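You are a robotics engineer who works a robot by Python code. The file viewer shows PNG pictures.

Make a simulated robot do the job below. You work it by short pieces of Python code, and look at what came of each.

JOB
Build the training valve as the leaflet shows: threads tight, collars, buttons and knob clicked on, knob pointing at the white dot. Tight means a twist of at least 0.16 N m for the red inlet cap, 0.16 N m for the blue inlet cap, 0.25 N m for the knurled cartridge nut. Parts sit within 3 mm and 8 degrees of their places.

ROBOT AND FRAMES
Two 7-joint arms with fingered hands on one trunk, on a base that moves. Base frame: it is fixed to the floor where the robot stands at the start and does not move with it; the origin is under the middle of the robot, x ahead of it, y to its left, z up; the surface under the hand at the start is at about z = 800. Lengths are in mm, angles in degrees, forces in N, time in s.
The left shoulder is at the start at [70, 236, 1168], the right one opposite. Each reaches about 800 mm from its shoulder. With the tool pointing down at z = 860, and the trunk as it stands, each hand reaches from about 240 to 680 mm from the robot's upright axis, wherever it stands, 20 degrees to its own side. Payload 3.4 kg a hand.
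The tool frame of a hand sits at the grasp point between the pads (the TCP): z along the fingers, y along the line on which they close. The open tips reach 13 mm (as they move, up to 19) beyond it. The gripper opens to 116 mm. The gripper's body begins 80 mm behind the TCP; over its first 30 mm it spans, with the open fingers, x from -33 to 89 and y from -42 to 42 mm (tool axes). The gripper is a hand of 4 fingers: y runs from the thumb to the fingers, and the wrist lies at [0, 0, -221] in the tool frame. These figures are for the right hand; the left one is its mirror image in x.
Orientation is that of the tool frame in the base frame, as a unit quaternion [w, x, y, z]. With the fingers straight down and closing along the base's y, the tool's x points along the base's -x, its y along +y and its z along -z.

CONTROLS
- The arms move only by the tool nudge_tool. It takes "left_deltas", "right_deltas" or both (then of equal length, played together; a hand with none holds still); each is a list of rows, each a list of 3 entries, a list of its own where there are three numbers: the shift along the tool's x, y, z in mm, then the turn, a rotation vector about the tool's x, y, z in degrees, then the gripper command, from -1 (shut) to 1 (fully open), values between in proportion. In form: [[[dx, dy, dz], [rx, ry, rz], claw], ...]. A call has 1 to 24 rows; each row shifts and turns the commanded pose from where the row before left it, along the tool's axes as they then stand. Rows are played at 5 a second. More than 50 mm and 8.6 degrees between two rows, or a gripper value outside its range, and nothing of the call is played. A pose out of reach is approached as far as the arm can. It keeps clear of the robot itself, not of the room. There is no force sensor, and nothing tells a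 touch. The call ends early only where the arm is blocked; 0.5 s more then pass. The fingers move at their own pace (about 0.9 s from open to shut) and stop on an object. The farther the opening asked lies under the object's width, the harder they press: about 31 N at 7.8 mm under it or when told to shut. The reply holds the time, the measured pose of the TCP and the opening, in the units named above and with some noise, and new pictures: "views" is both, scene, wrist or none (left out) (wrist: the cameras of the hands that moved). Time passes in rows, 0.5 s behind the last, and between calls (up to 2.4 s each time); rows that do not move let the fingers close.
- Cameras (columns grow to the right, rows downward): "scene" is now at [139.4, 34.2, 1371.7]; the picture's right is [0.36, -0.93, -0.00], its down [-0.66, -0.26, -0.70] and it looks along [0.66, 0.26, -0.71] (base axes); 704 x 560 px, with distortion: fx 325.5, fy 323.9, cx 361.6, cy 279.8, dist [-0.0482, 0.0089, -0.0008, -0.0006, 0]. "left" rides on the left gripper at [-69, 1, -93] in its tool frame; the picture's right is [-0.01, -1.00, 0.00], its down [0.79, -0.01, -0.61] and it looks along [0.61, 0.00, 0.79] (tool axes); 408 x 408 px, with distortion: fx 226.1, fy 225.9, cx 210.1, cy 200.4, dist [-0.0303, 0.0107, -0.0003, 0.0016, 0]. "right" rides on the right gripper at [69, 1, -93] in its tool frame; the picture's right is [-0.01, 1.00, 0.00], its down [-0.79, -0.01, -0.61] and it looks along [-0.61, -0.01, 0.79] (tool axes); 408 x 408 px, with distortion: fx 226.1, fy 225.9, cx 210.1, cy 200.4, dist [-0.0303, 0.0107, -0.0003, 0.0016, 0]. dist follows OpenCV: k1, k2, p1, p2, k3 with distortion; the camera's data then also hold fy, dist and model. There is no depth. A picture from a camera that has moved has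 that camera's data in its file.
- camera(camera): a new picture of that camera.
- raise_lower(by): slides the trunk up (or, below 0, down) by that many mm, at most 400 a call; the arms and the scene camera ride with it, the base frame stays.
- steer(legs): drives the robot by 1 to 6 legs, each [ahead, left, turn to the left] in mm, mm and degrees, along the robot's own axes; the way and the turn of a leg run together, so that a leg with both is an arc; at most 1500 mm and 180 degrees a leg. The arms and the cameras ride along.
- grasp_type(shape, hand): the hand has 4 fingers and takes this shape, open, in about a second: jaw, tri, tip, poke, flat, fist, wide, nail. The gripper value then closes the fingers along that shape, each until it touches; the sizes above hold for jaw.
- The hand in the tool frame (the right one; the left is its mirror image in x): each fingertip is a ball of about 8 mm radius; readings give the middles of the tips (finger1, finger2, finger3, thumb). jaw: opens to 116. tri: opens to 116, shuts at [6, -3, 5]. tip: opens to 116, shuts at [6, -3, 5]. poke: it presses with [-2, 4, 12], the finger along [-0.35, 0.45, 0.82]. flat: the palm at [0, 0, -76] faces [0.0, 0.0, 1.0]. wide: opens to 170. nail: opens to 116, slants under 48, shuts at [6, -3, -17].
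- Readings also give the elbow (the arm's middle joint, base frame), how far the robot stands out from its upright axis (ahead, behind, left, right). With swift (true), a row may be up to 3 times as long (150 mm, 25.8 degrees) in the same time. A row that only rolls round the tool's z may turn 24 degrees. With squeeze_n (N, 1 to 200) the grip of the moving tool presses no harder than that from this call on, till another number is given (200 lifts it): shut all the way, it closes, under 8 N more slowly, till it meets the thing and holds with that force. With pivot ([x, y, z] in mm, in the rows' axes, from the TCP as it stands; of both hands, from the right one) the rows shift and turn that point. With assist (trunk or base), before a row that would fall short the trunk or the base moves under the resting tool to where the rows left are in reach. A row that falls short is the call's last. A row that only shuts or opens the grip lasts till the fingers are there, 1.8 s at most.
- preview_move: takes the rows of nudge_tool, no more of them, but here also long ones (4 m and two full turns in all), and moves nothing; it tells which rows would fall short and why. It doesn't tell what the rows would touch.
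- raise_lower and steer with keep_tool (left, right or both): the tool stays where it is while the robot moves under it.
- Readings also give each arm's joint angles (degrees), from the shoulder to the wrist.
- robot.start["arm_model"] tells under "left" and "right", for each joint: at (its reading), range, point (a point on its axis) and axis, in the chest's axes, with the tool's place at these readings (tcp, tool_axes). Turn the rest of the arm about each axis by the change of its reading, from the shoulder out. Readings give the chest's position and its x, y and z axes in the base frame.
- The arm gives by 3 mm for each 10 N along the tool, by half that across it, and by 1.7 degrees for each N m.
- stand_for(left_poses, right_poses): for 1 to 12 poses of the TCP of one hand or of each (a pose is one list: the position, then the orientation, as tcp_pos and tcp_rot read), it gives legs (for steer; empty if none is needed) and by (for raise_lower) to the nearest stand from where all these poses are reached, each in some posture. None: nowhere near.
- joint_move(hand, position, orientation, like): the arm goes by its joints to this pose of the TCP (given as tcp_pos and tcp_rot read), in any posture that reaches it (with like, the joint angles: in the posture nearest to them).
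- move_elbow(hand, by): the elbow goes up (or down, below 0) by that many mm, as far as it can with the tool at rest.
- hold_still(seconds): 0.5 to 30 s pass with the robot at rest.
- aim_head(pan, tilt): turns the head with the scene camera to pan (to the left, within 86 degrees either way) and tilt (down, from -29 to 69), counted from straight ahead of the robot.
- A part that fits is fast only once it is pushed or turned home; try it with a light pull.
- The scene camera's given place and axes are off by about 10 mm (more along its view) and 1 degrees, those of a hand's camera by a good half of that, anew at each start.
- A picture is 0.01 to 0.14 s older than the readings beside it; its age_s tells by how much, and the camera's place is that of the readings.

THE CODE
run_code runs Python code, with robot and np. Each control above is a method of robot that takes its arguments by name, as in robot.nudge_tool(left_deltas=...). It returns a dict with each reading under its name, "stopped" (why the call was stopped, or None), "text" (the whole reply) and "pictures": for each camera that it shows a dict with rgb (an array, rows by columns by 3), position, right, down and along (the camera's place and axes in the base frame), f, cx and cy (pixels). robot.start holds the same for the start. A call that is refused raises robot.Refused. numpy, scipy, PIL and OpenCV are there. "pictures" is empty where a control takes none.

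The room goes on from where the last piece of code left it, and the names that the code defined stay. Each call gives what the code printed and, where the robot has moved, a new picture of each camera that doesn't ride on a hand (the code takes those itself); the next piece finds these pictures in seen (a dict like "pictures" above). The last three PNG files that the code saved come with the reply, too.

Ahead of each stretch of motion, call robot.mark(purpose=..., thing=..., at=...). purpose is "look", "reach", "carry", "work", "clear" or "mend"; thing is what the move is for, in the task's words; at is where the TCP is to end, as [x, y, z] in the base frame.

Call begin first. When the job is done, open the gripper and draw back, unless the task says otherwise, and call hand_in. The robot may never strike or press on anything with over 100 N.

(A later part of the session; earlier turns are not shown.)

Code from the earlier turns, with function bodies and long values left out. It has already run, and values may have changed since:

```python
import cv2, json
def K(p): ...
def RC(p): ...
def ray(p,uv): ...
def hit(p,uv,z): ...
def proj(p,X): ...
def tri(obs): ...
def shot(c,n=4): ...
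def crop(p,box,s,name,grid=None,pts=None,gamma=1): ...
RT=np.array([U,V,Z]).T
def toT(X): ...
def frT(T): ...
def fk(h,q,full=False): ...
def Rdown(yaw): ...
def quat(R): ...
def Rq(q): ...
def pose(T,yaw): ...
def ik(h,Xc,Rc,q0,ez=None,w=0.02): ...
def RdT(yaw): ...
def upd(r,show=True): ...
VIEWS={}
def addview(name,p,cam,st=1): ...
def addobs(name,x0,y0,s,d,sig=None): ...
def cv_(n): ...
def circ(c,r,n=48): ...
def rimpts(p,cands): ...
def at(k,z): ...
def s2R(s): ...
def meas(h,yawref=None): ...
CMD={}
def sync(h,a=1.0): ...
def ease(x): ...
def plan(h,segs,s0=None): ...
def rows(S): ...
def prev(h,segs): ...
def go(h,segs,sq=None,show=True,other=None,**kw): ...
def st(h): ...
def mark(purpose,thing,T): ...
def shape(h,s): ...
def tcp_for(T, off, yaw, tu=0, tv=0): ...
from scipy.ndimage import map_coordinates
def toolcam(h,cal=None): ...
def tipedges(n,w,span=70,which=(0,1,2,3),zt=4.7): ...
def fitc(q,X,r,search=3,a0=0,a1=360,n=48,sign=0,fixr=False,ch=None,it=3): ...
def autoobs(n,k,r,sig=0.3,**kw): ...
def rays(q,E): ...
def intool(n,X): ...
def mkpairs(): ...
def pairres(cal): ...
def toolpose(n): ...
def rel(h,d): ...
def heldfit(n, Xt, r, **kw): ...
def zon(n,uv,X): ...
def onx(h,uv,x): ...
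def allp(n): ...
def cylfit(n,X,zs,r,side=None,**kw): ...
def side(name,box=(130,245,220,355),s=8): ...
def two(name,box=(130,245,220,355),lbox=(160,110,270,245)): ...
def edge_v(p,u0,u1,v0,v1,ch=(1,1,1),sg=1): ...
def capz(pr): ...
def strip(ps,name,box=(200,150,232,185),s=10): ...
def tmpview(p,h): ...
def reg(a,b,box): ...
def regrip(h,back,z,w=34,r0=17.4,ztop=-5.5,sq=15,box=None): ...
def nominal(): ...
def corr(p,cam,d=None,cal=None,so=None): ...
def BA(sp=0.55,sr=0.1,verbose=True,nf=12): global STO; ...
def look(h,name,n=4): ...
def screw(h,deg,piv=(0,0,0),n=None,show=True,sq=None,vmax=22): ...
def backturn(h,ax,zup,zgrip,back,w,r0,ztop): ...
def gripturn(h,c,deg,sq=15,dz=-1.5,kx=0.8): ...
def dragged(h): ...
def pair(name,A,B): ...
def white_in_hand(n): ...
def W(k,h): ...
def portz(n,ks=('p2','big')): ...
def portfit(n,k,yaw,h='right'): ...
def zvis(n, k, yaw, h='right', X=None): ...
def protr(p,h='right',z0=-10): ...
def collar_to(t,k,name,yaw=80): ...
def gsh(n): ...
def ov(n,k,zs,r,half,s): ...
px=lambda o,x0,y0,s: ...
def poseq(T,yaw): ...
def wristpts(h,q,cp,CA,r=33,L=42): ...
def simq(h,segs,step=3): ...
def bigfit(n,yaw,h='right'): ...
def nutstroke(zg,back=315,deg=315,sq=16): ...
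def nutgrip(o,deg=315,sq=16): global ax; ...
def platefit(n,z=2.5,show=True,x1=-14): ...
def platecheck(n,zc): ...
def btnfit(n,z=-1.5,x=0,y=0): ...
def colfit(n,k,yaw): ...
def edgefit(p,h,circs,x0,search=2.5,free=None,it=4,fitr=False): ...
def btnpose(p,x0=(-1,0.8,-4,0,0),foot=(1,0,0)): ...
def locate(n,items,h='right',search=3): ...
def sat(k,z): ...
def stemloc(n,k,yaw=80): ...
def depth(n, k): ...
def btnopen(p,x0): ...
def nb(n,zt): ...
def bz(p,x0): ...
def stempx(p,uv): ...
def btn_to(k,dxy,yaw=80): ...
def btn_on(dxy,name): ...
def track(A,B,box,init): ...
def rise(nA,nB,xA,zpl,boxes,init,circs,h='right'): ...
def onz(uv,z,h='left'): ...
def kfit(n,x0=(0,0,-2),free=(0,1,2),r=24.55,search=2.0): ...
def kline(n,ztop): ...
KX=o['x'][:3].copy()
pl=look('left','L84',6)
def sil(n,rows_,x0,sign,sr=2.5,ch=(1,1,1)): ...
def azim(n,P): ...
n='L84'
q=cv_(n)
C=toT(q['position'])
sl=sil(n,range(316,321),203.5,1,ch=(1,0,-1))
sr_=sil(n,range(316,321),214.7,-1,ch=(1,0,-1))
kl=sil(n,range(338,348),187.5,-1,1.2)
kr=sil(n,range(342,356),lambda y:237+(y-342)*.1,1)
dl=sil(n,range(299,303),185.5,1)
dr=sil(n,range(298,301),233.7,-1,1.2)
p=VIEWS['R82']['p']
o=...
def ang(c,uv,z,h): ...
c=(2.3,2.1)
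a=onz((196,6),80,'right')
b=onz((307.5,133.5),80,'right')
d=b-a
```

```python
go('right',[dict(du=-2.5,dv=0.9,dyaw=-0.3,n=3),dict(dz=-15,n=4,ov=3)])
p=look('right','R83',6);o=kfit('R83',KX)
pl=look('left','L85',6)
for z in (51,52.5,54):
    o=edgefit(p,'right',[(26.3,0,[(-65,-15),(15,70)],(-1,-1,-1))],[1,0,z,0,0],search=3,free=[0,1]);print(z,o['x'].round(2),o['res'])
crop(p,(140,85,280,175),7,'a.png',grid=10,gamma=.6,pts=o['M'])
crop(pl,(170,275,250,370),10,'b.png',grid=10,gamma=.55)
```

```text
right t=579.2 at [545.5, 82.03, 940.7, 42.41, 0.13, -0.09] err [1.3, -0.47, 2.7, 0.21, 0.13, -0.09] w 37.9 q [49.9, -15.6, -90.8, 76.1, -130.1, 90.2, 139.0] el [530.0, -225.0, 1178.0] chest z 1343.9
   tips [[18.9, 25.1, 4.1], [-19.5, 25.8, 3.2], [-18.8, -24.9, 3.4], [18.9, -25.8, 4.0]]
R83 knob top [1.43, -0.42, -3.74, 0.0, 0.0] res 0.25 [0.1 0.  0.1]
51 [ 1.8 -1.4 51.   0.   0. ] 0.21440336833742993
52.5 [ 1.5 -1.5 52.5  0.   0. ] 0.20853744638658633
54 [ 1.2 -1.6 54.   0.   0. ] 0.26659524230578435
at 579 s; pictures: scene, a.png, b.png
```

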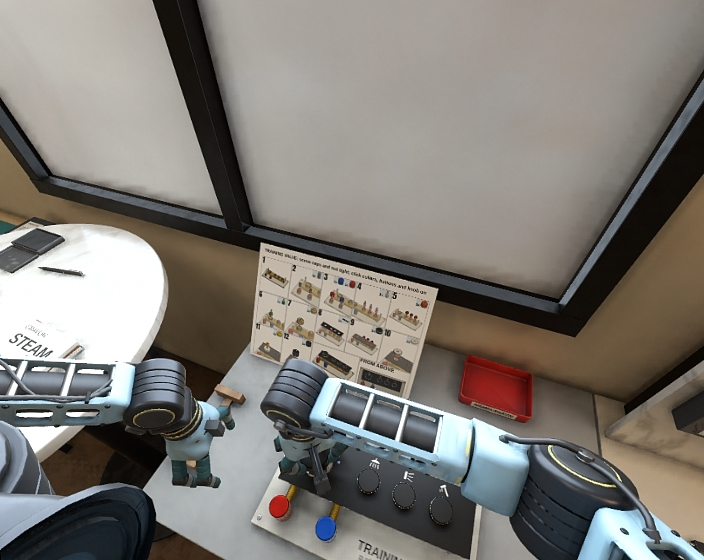

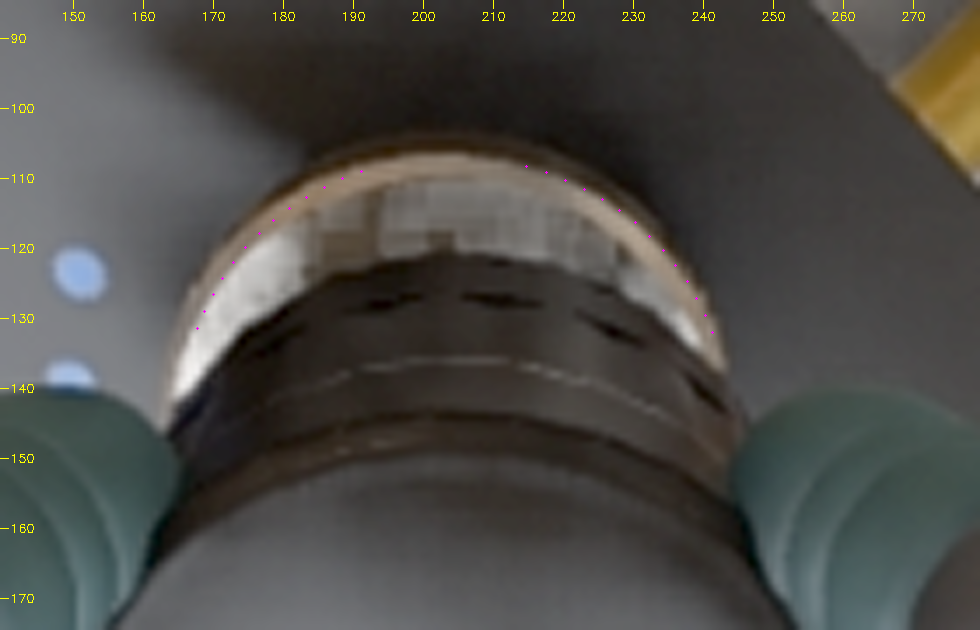

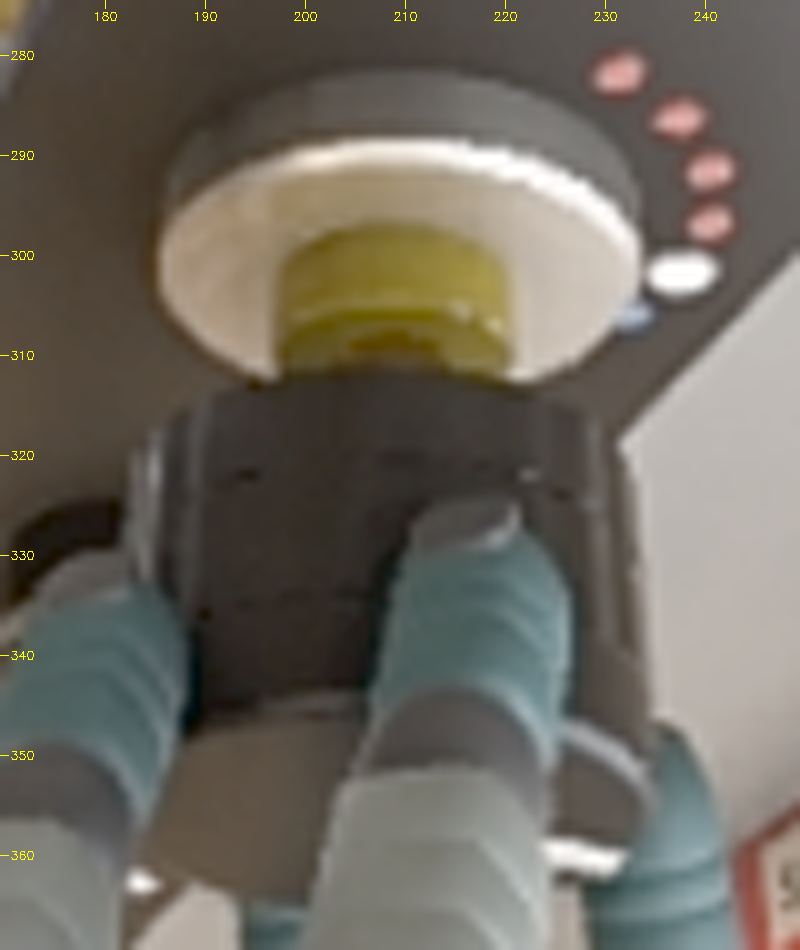

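```python
p=VIEWS['R83']['p']
for z in (51,52.5,54):
    o=edgefit(p,'right',[(26.3,0,[(-70,-25),(25,65)],(-1,-1,-1))],[-.3,-1.9,z,0,0],search=1.2,free=[0,1]);print(z,o['x'].round(2),o['res'])
for n,x0,z in (('R82',(2.1,1.4),67.5),('R83',(-.3,-1.9),52.4)):
    o2=edgefit(VIEWS[n]['p'],'right',[(28,2,[(-50,50)],(-1,-1,-1))],[*x0,z,0,0],search=1.5,free=[0,1]);print(n,'rim',o2['x'].round(2),o2['res'])
crop(p,(140,85,280,175),7,'a.png',grid=10,gamma=.6,pts=np.vstack([o['M'],o2['M']]))
n='L85'
kl=sil(n,range(322,329),182,1,1.2);kr=sil(n,range(323,338),lambda y:233+(y-323)*.08,1,1.5)
dl=sil(n,range(299,303),185.5,1);dr=sil(n,range(298,301),233.7,-1,1.2)
for nm,a,b in (('knob',kl,kr),('disc',dl,dr)):
    A1,A2=azim(n,a),azim(n,b);d=np.linalg.norm(C[:2]-[547.1,80.6])
    print(nm,A1.mean().round(2),A1.std().round(2),A2.mean().round(2),A2.std().round(2),'lat mm',(np.radians((A1.mean()+A2.mean())/2+69)*d).round(2),'r',(d*np.sin(np.radians(abs(A1.mean()-A2.mean())/2))).round(2))
crop(VIEWS[n]['p'],(170,275,250,370),10,'b.png',grid=10,gamma=.55,pts=np.vstack([kl,kr,dl,dr]))
```

```text
51 [-0.6 -3.1 51.   0.   0. ] 0.4210170871179685
52.5 [ 1.4 -1.4 52.5  0.   0. ] 0.25781708033506345
54 [ 1.1 -1.5 54.   0.   0. ] 0.22122916825121072
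R82 rim [ 1.9  1.5 67.5  0.   0. ] 0.095770620711227
R83 rim [-0.4 -2.5 52.4  0.   0. ] 0.09897976617931355
knob -74.78 0.04 -62.43 0.07 lat mm 1.73 r 27.21
disc -74.54 0.02 -61.83 0.02 lat mm 3.59 r 28.0
at 579 s; pictures: a.png, b.png
```

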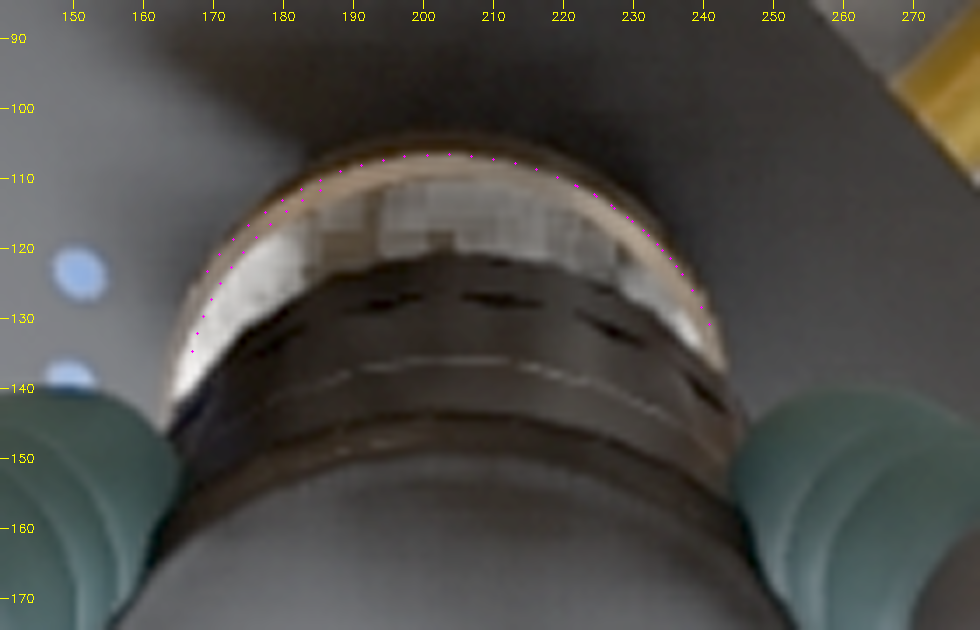

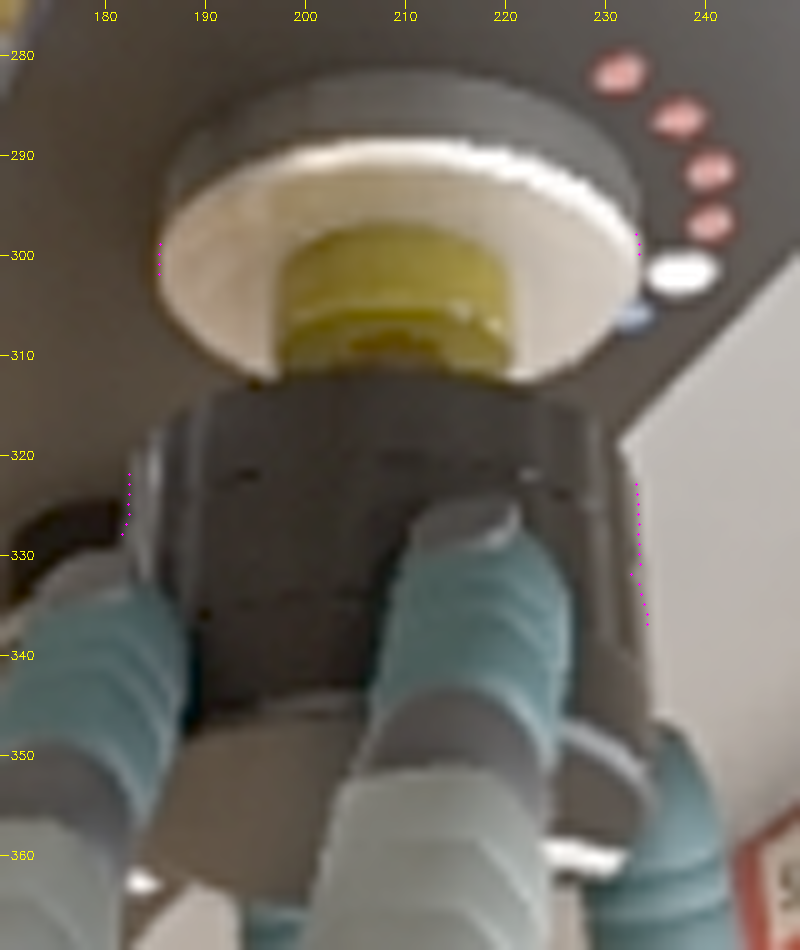

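```python
def kchk(nr,nl,x0,z):
    p=look('right',nr,6);k=kfit(nr,KX)['x']
    o2=edgefit(p,'right',[(28,2,[(-46,46)],(-1,-1,-1))],[*x0,z,0,0],search=2.5,free=[0,1]);print('rim',o2['x'].round(2),round(o2['res'],2))
    d=RT.T@s2R(CMD['right'])@np.r_[o2['x'][:2]+[.15,-.05]-k[:2]+[.15,-.1],0];print('stem from knob (u,v)',(d[:2]+[-.5,.5]).round(2))
    pl=look('left',nl,6)
    crop(p,(140,85,280,245),5,'a.png',grid=10,gamma=.6,pts=o2['M'])
    crop(pl,(170,270,250,365),10,'b.png',grid=10,gamma=.55)
    return o2
go('right',[dict(du=1.8,dv=-0.1,n=2),dict(dz=-2,n=3,ov=2)])
o=kchk('R84','L86',(1,-1),50.4)
```

```text
right t=580.6 at [547.44, 83.42, 938.6, 42.41, 0.13, -0.09] err [1.44, 1.02, 2.6, 0.21, 0.13, -0.09] w 38.2 q [49.9, -15.7, -90.8, 75.4, -130.1, 89.9, 138.6] el [527.0, -223.0, 1180.0] chest z 1343.9
   tips [[18.9, 25.1, 4.1], [-19.5, 25.8, 3.2], [-18.8, -24.9, 3.4], [18.9, -25.8, 4.0]]
R84 knob top [1.44, -0.47, -3.76, 0.0, 0.0] res 0.30 [0.1 0.  0.1]
rim [ 1.2 -1.9 50.4  0.   0. ] 0.11
stem from knob (u,v) [ 0.6 -0.7]
at 581 s; pictures: scene, a.png, b.png
```

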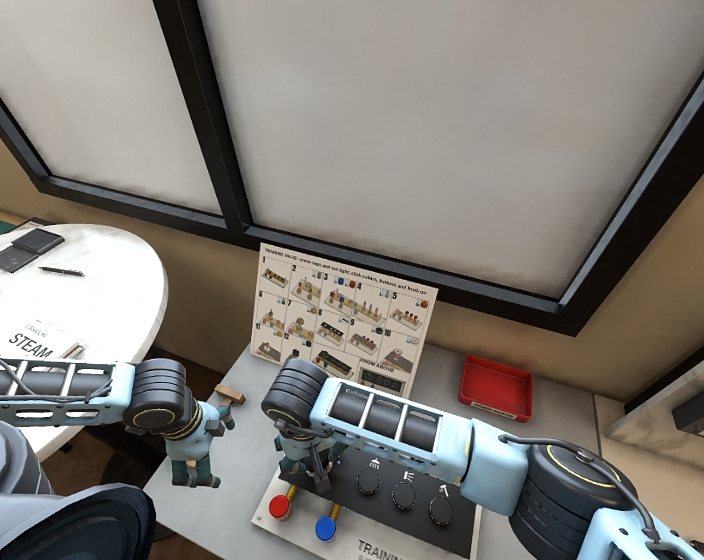

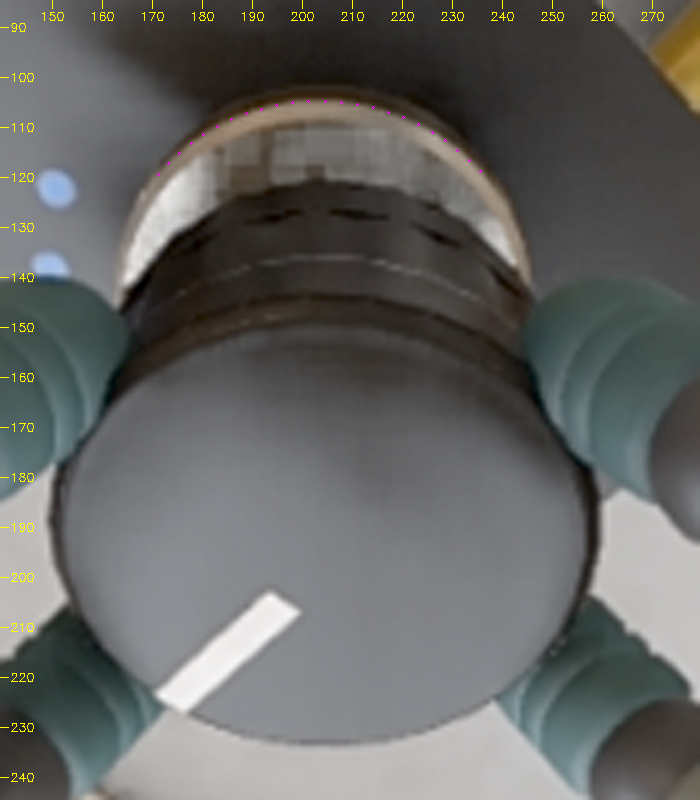

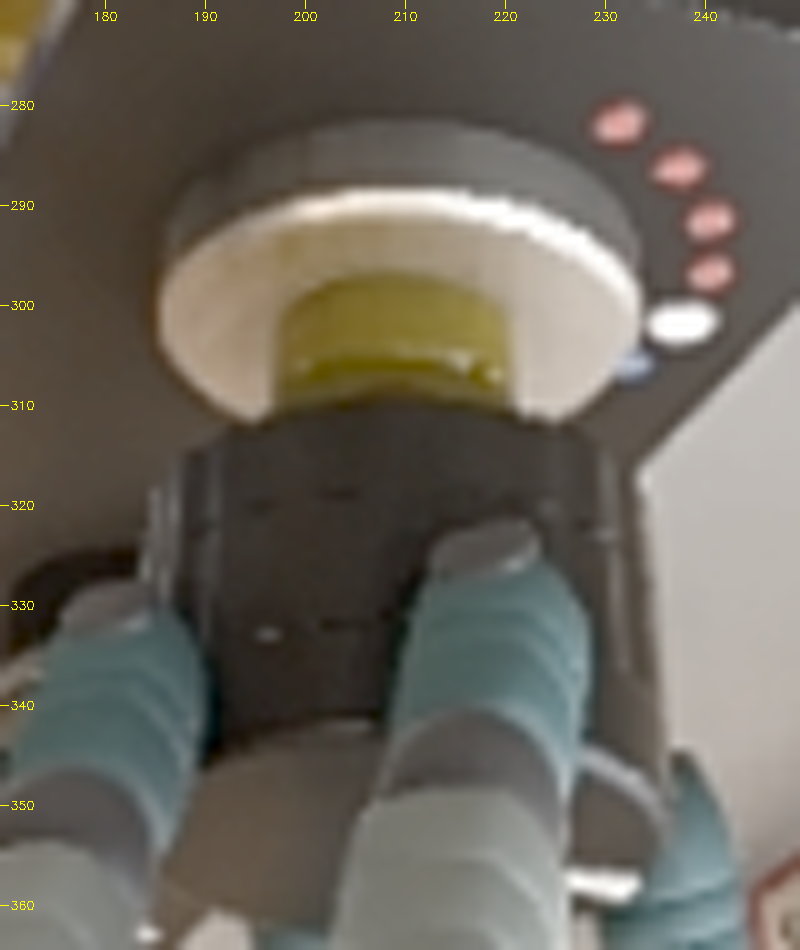

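```python
go('right',[dict(du=0.1,dv=-0.7,n=1),dict(dz=-8,n=4,ov=1)])
o=kchk('R85','L87',(1,-1),42.5)
```

```text
right t=582.1 at [547.32, 82.29, 931.5, 42.41, 0.13, -0.09] err [1.22, 0.59, 3.5, 0.21, 0.13, -0.09] w 37.8 q [49.4, -15.6, -91.4, 74.7, -130.5, 88.9, 138.4] el [526.0, -223.0, 1173.0] chest z 1343.9
   tips [[18.9, 25.1, 4.1], [-19.5, 25.8, 3.2], [-18.8, -24.9, 3.4], [18.2, -25.5, 4.1]]
R85 knob top [1.24, -0.61, -3.53, 0.0, 0.0] res 0.31 [0.1 0.  0.1]
rim [ 0.3 -1.1 42.5  0.   0. ] 0.1
stem from knob (u,v) [0.4 0.4]
at 582 s; pictures: scene, a.png, b.png
```

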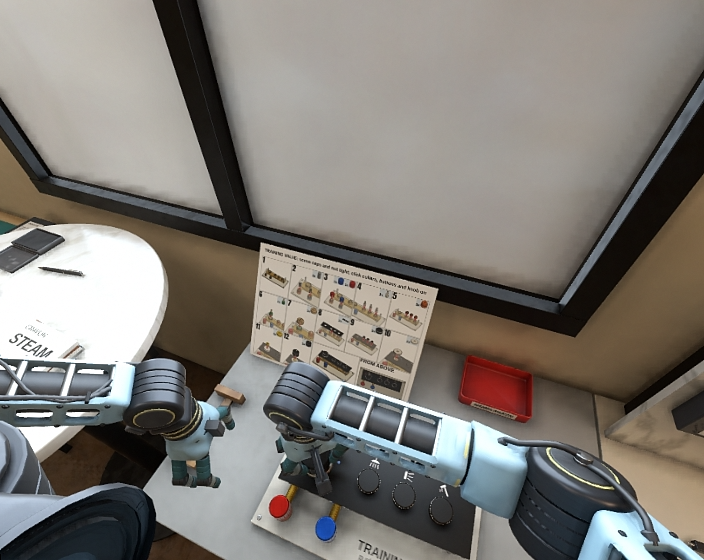

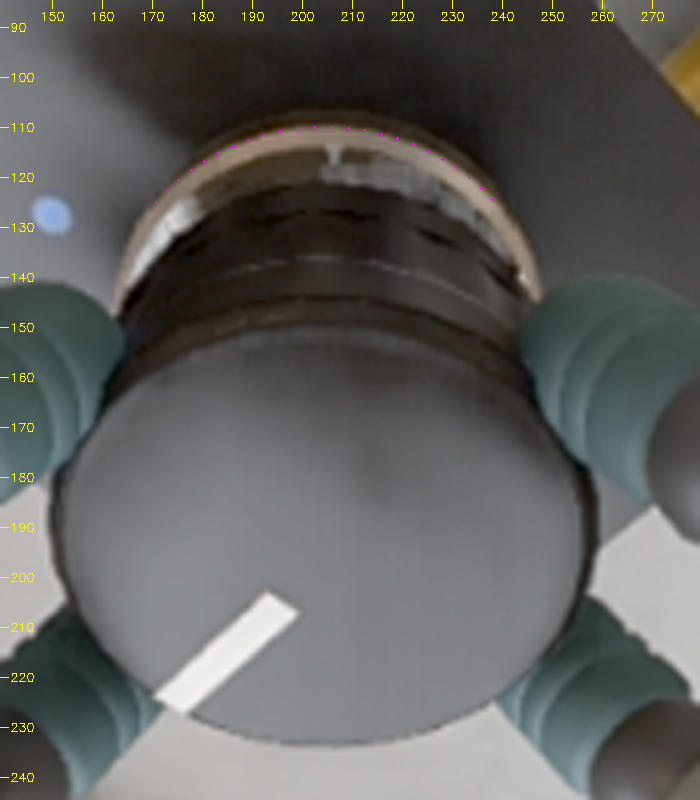

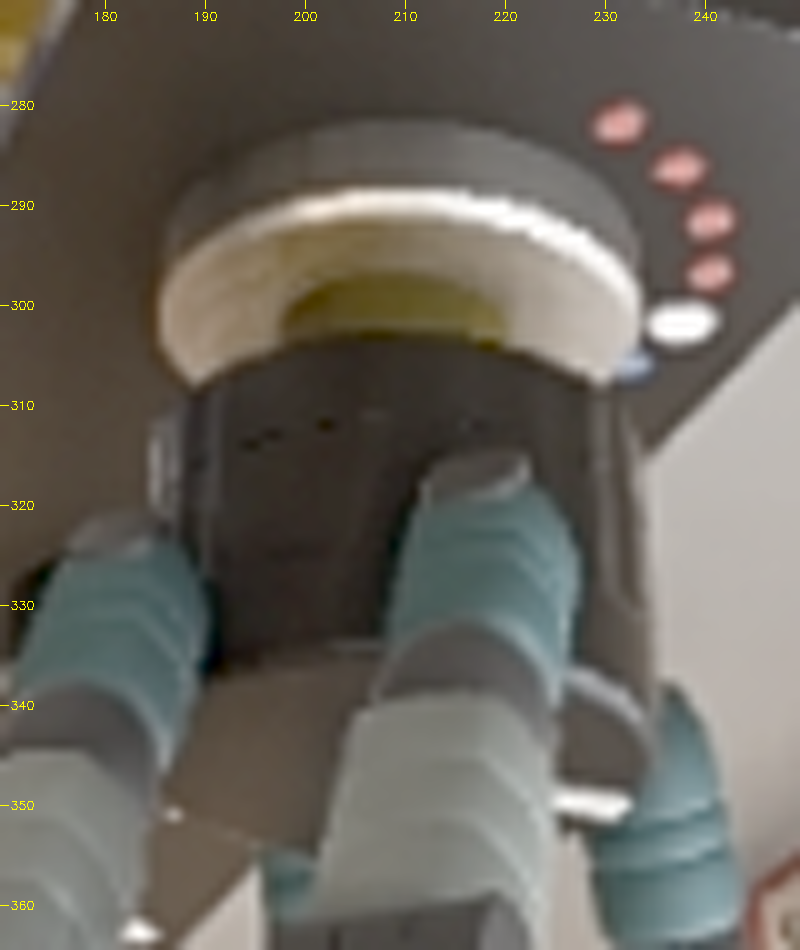

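```python
mark('work','knob',[547.4,82,925])
go('right',[dict(dz=-7,n=4)])
o=kchk('R86','L88',(.5,-1),37)
```

```text
right t=583.6 at [546.95, 81.9, 923.9, 42.41, 0.13, -0.09] err [0.85, 0.2, 2.9, 0.21, 0.13, -0.09] w 38.2 q [48.9, -15.7, -91.9, 73.5, -130.8, 87.8, 137.9] el [527.0, -225.0, 1175.0] chest z 1343.9
   tips [[18.9, 25.1, 4.1], [-19.5, 25.8, 3.2], [-18.8, -24.9, 3.4], [18.2, -25.5, 4.1]]
R86 knob top [1.12, -0.69, -3.57, 0.0, 0.0] res 0.32 [0.1 0.  0.1]
rim [ 0.2 -1.  37.   0.   0. ] 0.11
stem from knob (u,v) [0.2 0.6]
at 584 s; pictures: scene, a.png, b.png
```

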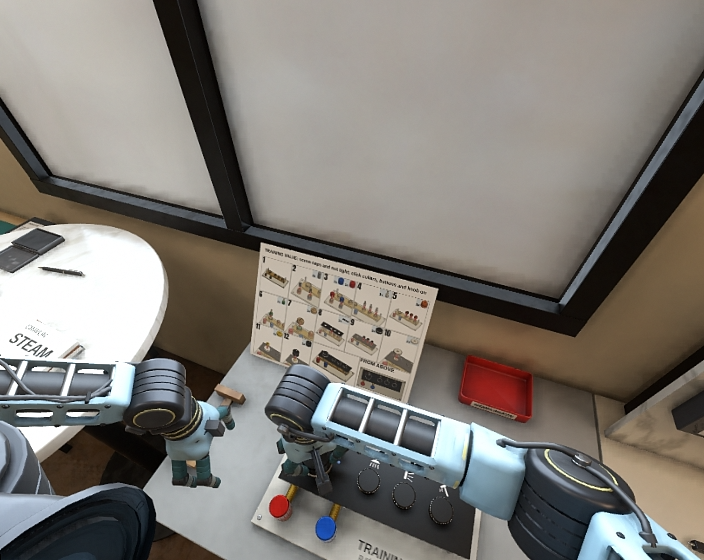

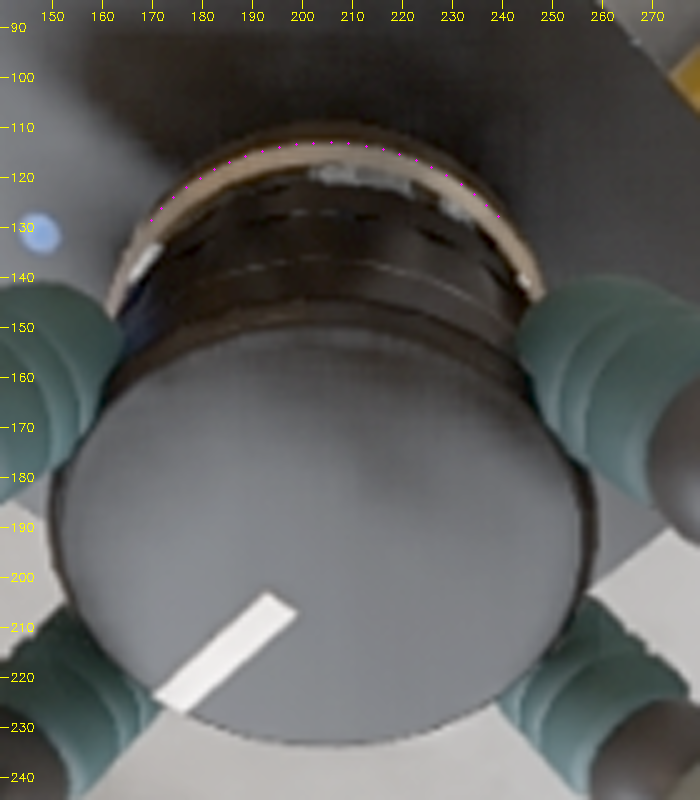

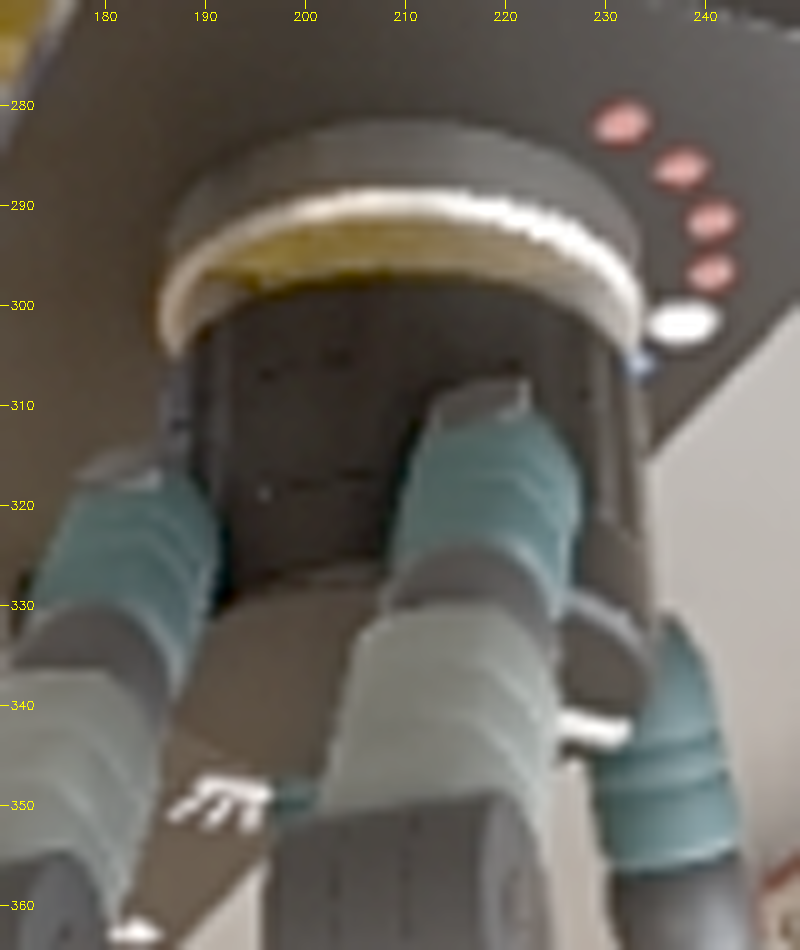

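```python
def footrow(n):
    A=VIEWS[n]['p']['rgb'].astype(float).sum(2);pr=A[:,204:216].mean(1);ys=np.arange(286,314,.05)
    g=np.gradient(cv2.GaussianBlur(np.interp(ys,np.arange(408),pr)[None],(41,1),8)[0]);m=ys>291.8
    return ys[m][np.argmin(g[m])].round(2)
go('right',[dict(dz=-5,n=3)])
o=kchk('R87','L89',(.5,-1),32)
print([footrow(n) for n in ('L86','L87','L88','L89')])
```

```text
right t=584.9 at [546.18, 82.41, 919.7, 42.41, 0.04, -0.23] err [0.08, 0.71, 3.7, 0.21, 0.04, -0.23] w 38.2 q [48.6, -16.0, -92.3, 72.5, -131.0, 87.2, 137.6] el [522.0, -222.0, 1172.0] chest z 1343.9
   tips [[18.9, 25.1, 4.1], [-19.0, 23.7, 3.4], [-18.8, -24.9, 3.4], [19.5, -25.8, 3.7]]
R87 knob top [1.2, -0.73, -3.68, 0.0, 0.0] res 0.30 [0.1 0.  0.1]
rim [ 0.2 -1.1 32.   0.   0. ] 0.06
stem from knob (u,v) [0.4 0.6]
[np.float64(291.8), np.float64(291.8), np.float64(291.8), np.float64(291.8)]
at 585 s; pictures: scene, a.png, b.png
```

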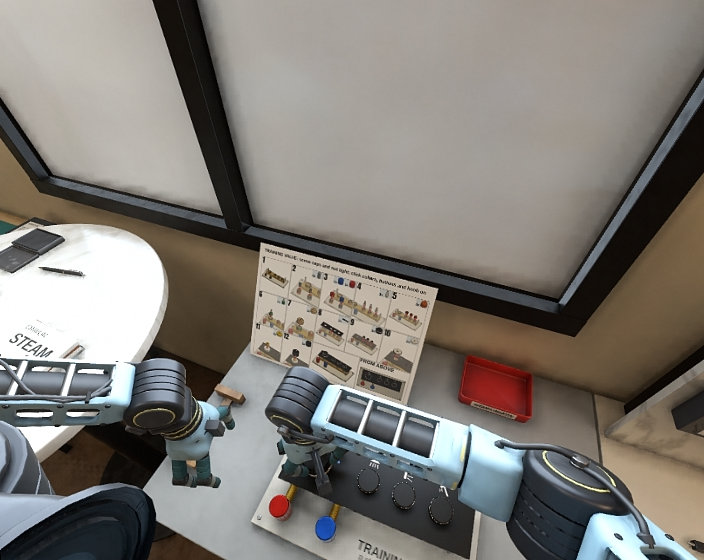

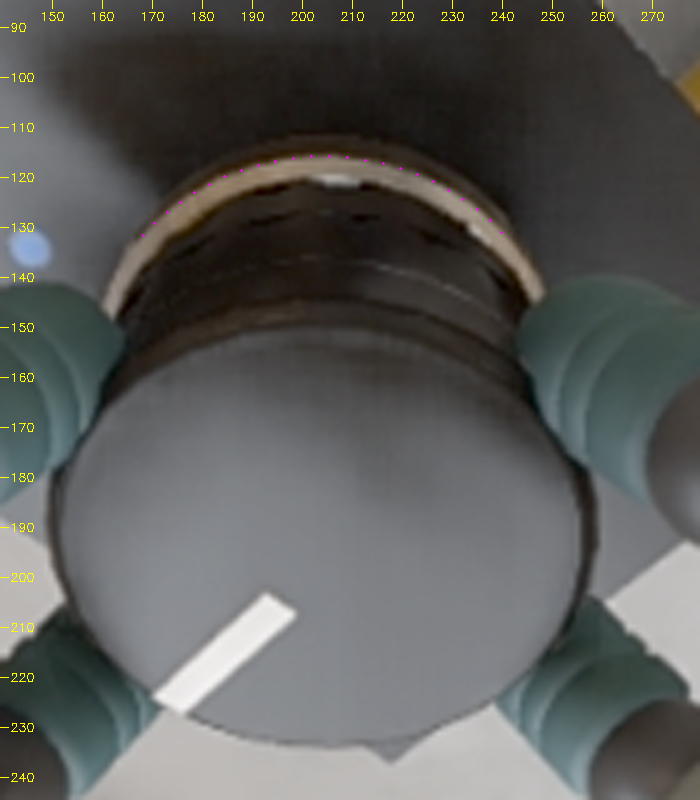

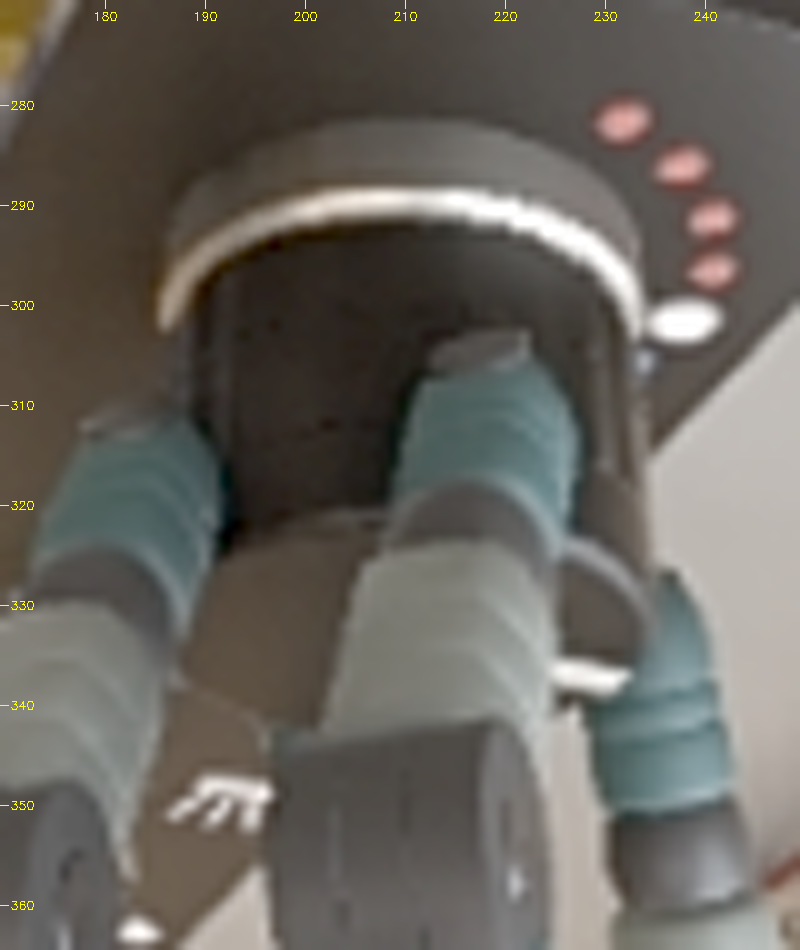

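```python
def cen(n,box,thr=.5):
    x0,y0,x1,y1=box;A=VIEWS[n]['p']['rgb'].astype(float).mean(2)[y0:y1,x0:x1];A=(A/255)**2.2
    w=np.clip(A-(A.max()*thr),0,None);Y,X=np.mgrid[y0:y1,x0:x1];return np.array([(w*X).sum(),(w*Y).sum()])/w.sum()
def kz(n,y):
    a=cen(n,(226,y-4,232,y+5),.45);b=cen(n,(234,297,243,306),.4);c=cen(n,(228,277,237,285),.4)
    print(n,'line',a.round(2),'dot',b.round(2),'red',c.round(2),'line-dot %.2f'%(a[1]-b[1]))
kz('L87',350);kz('L88',342);kz('L89',337)
go('right',[dict(dz=-4,n=3)])
o=kchk('R88','L90',(.5,-1),30);kz('L90',335)
```

```text
L87 line [228.5 350. ] dot [237.7 301.9] red [231.6 282. ] line-dot 48.04
L88 line [228.7 342.3] dot [237.8 301.9] red [231.7 282. ] line-dot 40.34
L89 line [228.4 337.1] dot [237.8 301.9] red [231.9 281.8] line-dot 35.24
right t=586.2 at [546.63, 82.99, 917.9, 42.41, 0.15, -0.2] err [0.53, 1.29, 5.9, 0.21, 0.15, -0.2] w 38.2 q [48.5, -16.0, -92.4, 72.3, -131.1, 86.8, 137.5] el [520.0, -222.0, 1172.0] chest z 1343.3
   tips [[18.9, 25.1, 4.1], [-19.0, 23.7, 3.4], [-18.8, -24.9, 3.4], [18.4, -26.2, 3.8]]
R88 knob top [1.29, -0.79, -4.13, 0.0, 0.0] res 0.29 [0.1 0.  0.1]
rim [ 0.2 -1.1 30.   0.   0. ] 0.13
stem from knob (u,v) [0.3 0.7]
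L90 line [228.7 336.4] dot [238.  301.9] red [232.  281.9] line-dot 34.52
at 586 s; pictures: scene, a.png, b.png
```

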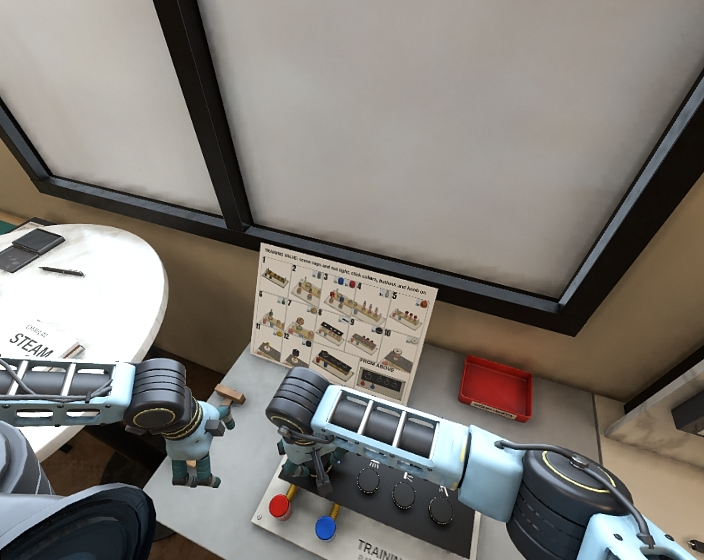

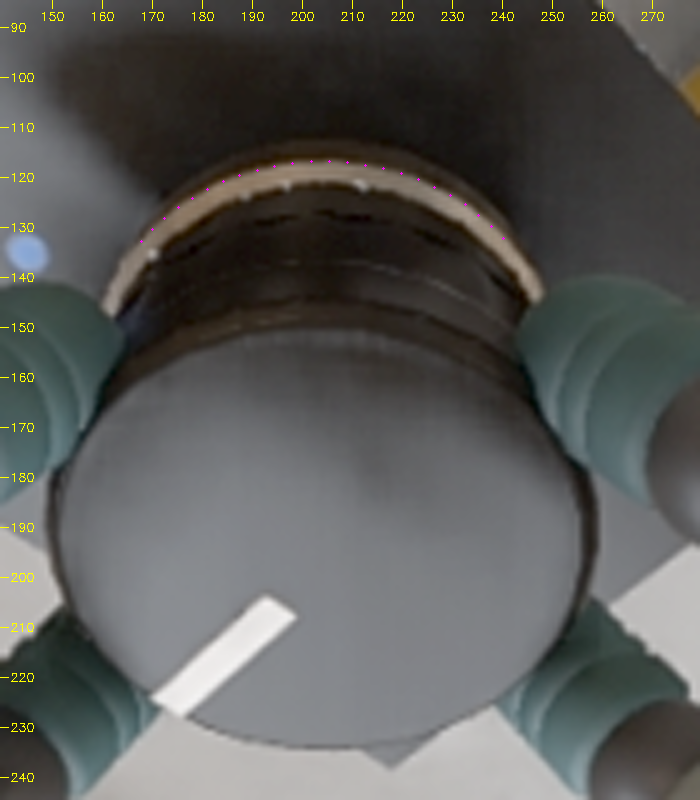

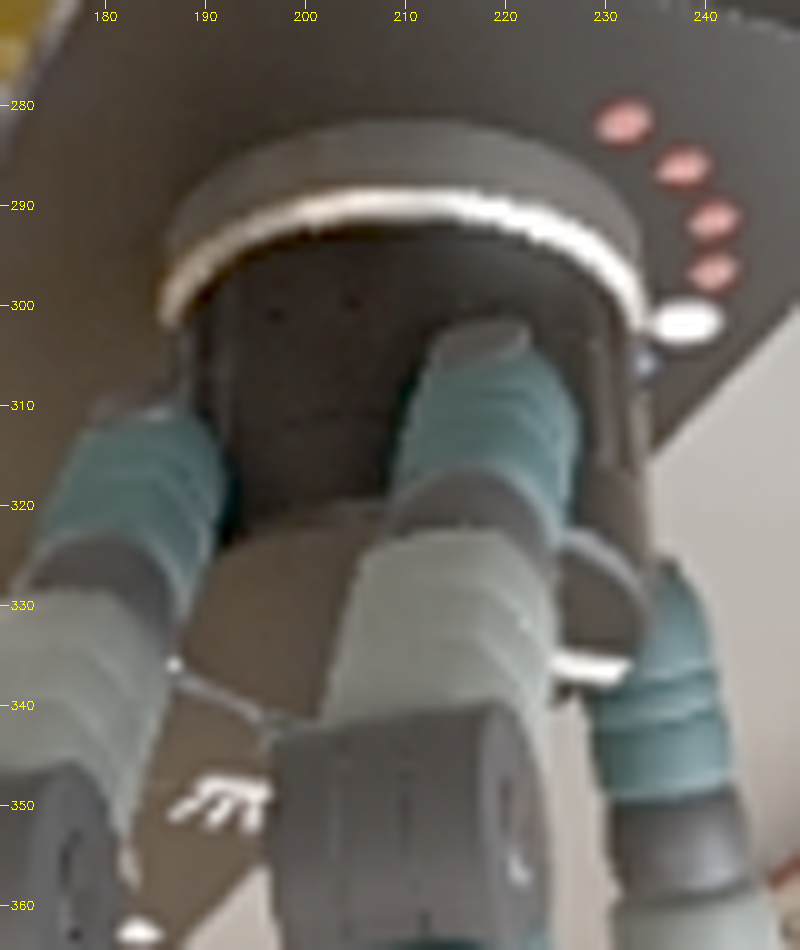

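```python
go('right',[dict(dz=-7,n=4),dict(n=1)])
o=kchk('R89','L91',(.5,-1),28);kz('L91',335)
```

```text
right t=587.4 at [546.24, 82.82, 915.7, 42.66, 0.31, -0.41] err [0.14, 1.12, 10.7, 0.46, 0.31, -0.41] w 39.3 q [48.4, -16.3, -92.6, 71.7, -131.2, 86.5, 137.2] el [523.0, -222.0, 1174.0] chest z 1343.2
   tips [[18.9, 25.1, 4.1], [-18.8, 23.4, 2.8], [-19.3, -25.9, 3.9], [18.8, -25.4, 2.7]]
R89 knob top [1.38, -1.16, -5.19, 0.0, 0.0] res 0.32 [0.1 0.  0.1]
rim [ 0.7 -1.3 28.   0.   0. ] 0.1
stem from knob (u,v) [0.  0.5]
L91 line [228.7 336.4] dot [238.3 301.9] red [232.3 281.8] line-dot 34.51
at 587 s; pictures: scene, a.png, b.png
```

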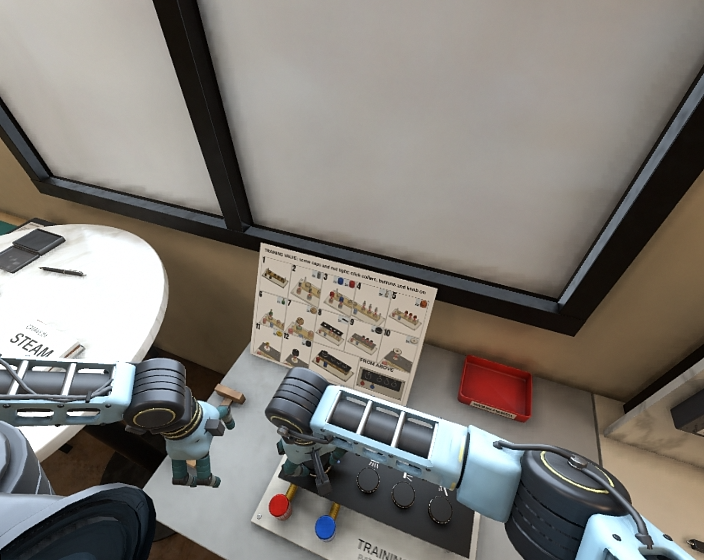

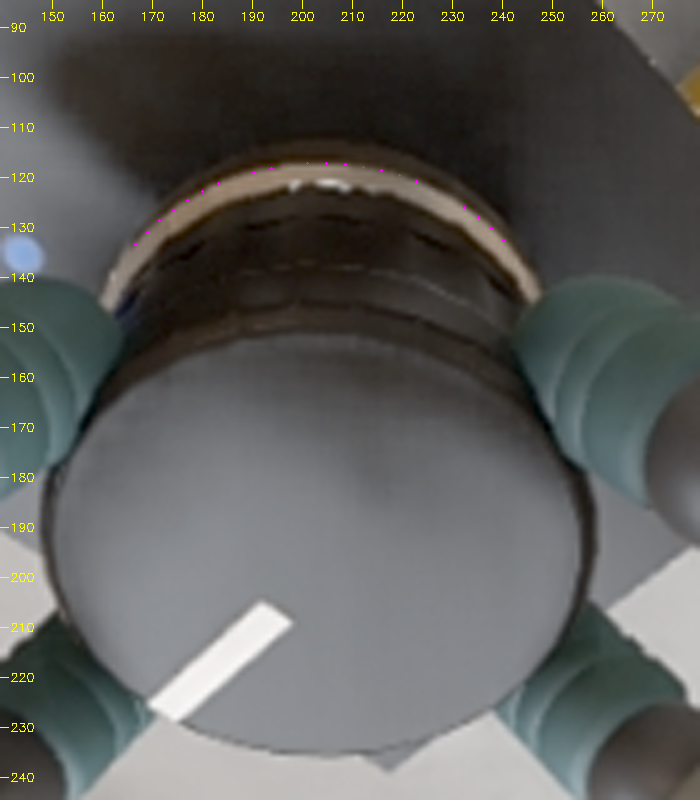

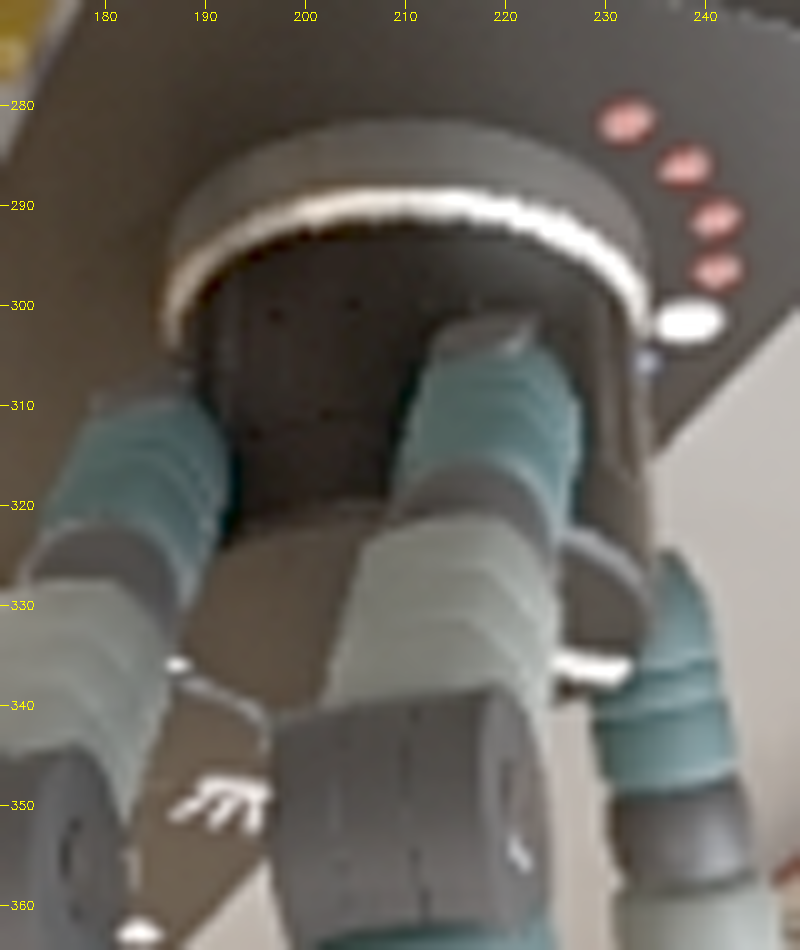

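```python
def lcen(n):
    a=cen(n,(165,198,205,234),.5);print(n,'line in hand cam',a.round(2))
for n in ('R85','R86','R87','R88','R89'): lcen(n)
go('right',[dict(z=916,n=4)])
o=kchk('R90','L92',(.5,-1),30);kz('L92',336);lcen('R90')
```

```text
R85 line in hand cam [184.7 215.6]
R86 line in hand cam [184.6 215.5]
R87 line in hand cam [184.4 215.7]
R88 line in hand cam [184.2 216.2]
R89 line in hand cam [183.4 217.2]
right t=588.7 at [547.3, 81.97, 917.3, 42.41, 0.13, -0.09] err [1.2, 0.27, 1.3, 0.21, 0.13, -0.09] w 38.9 q [48.5, -15.9, -92.4, 72.6, -131.0, 87.0, 137.6] el [523.0, -224.0, 1171.0] chest z 1341.9
   tips [[18.9, 25.1, 4.1], [-18.8, 23.4, 2.8], [-19.3, -25.9, 3.9], [18.8, -25.4, 2.7]]
R90 knob top [1.55, -0.9, -4.07, 0.0, 0.0] res 0.21 [0.1 0.  0.1]
rim [ 0.5 -1.2 30.   0.   0. ] 0.09
stem from knob (u,v) [0.4 0.7]
L92 line [227.7 336.6] dot [237.1 302. ] red [230.9 282.2] line-dot 34.53
R90 line in hand cam [183.9 215.6]
at 589 s; pictures: scene, a.png, b.png
```

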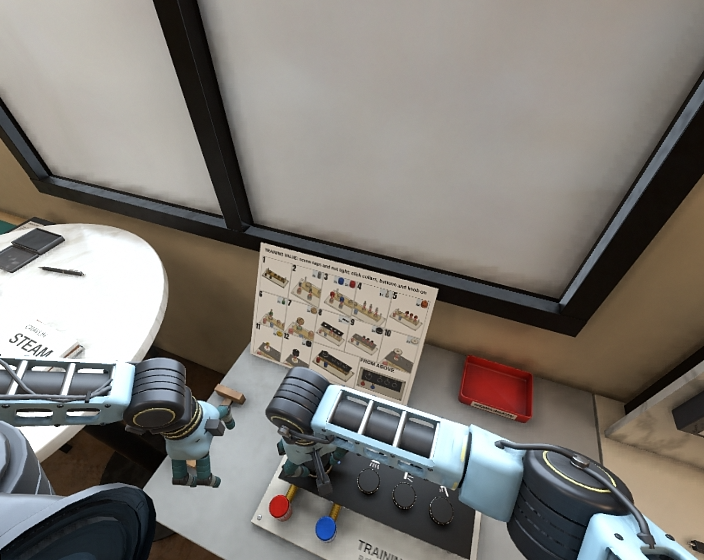

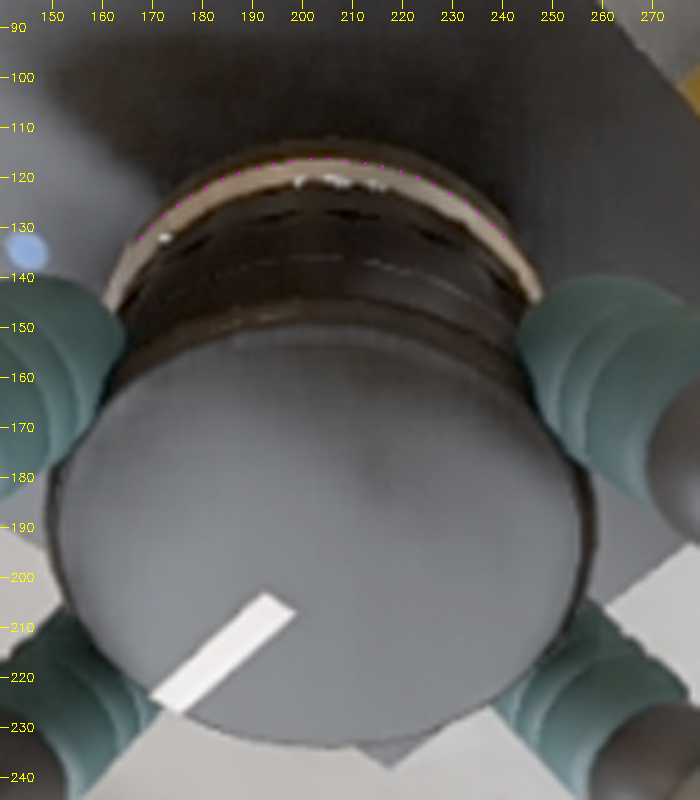

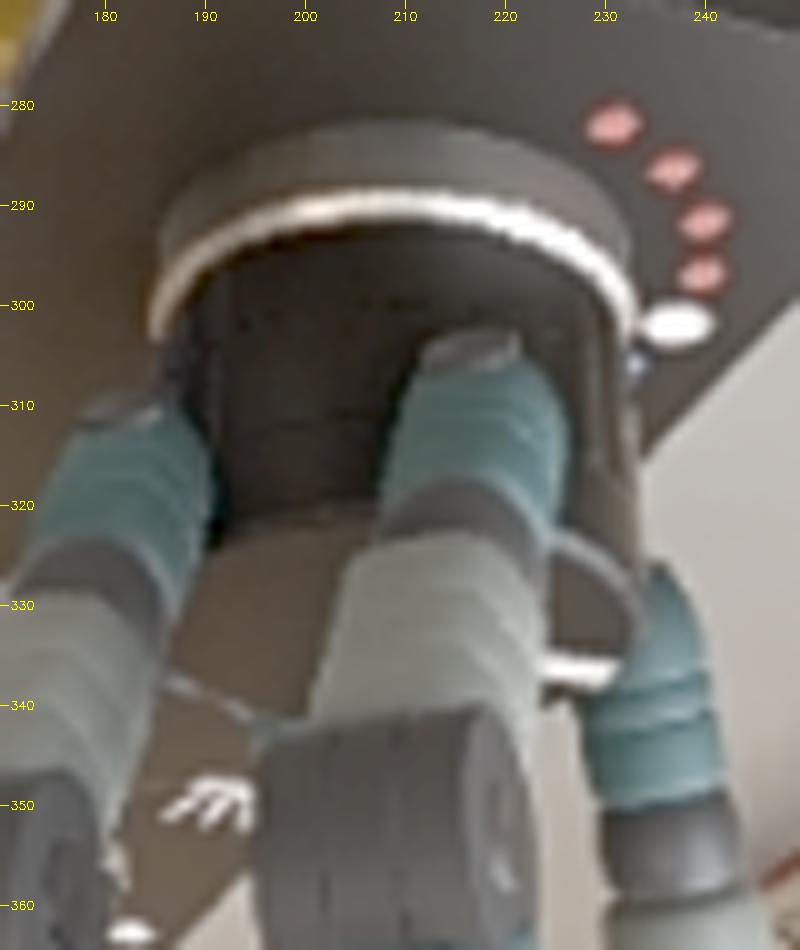

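```python
go('right',[dict(dz=1.2,n=2)])
o=kchk('R91','L93',(.5,-1),30);kz('L93',336);lcen('R91')
```

```text
right t=589.3 at [547.3, 81.97, 917.5, 42.41, 0.13, -0.09] err [1.2, 0.27, 0.3, 0.21, 0.13, -0.09] w 38.8 q [48.5, -15.8, -92.4, 72.6, -131.0, 87.1, 137.8] el [523.0, -224.0, 1171.0] chest z 1342.0
   tips [[18.9, 25.1, 4.1], [-18.8, 23.4, 2.8], [-18.9, -25.5, 4.3], [18.8, -25.4, 2.7]]
R91 knob top [1.54, -0.87, -3.95, 0.0, 0.0] res 0.29 [0.1 0.  0.1]
rim [ 0.5 -1.1 30.   0.   0. ] 0.1
stem from knob (u,v) [0.4 0.7]
L93 line [227.7 336.6] dot [237.3 302. ] red [231.2 282.1] line-dot 34.56
R91 line in hand cam [184.  215.5]
at 589 s; pictures: scene, a.png, b.png
```

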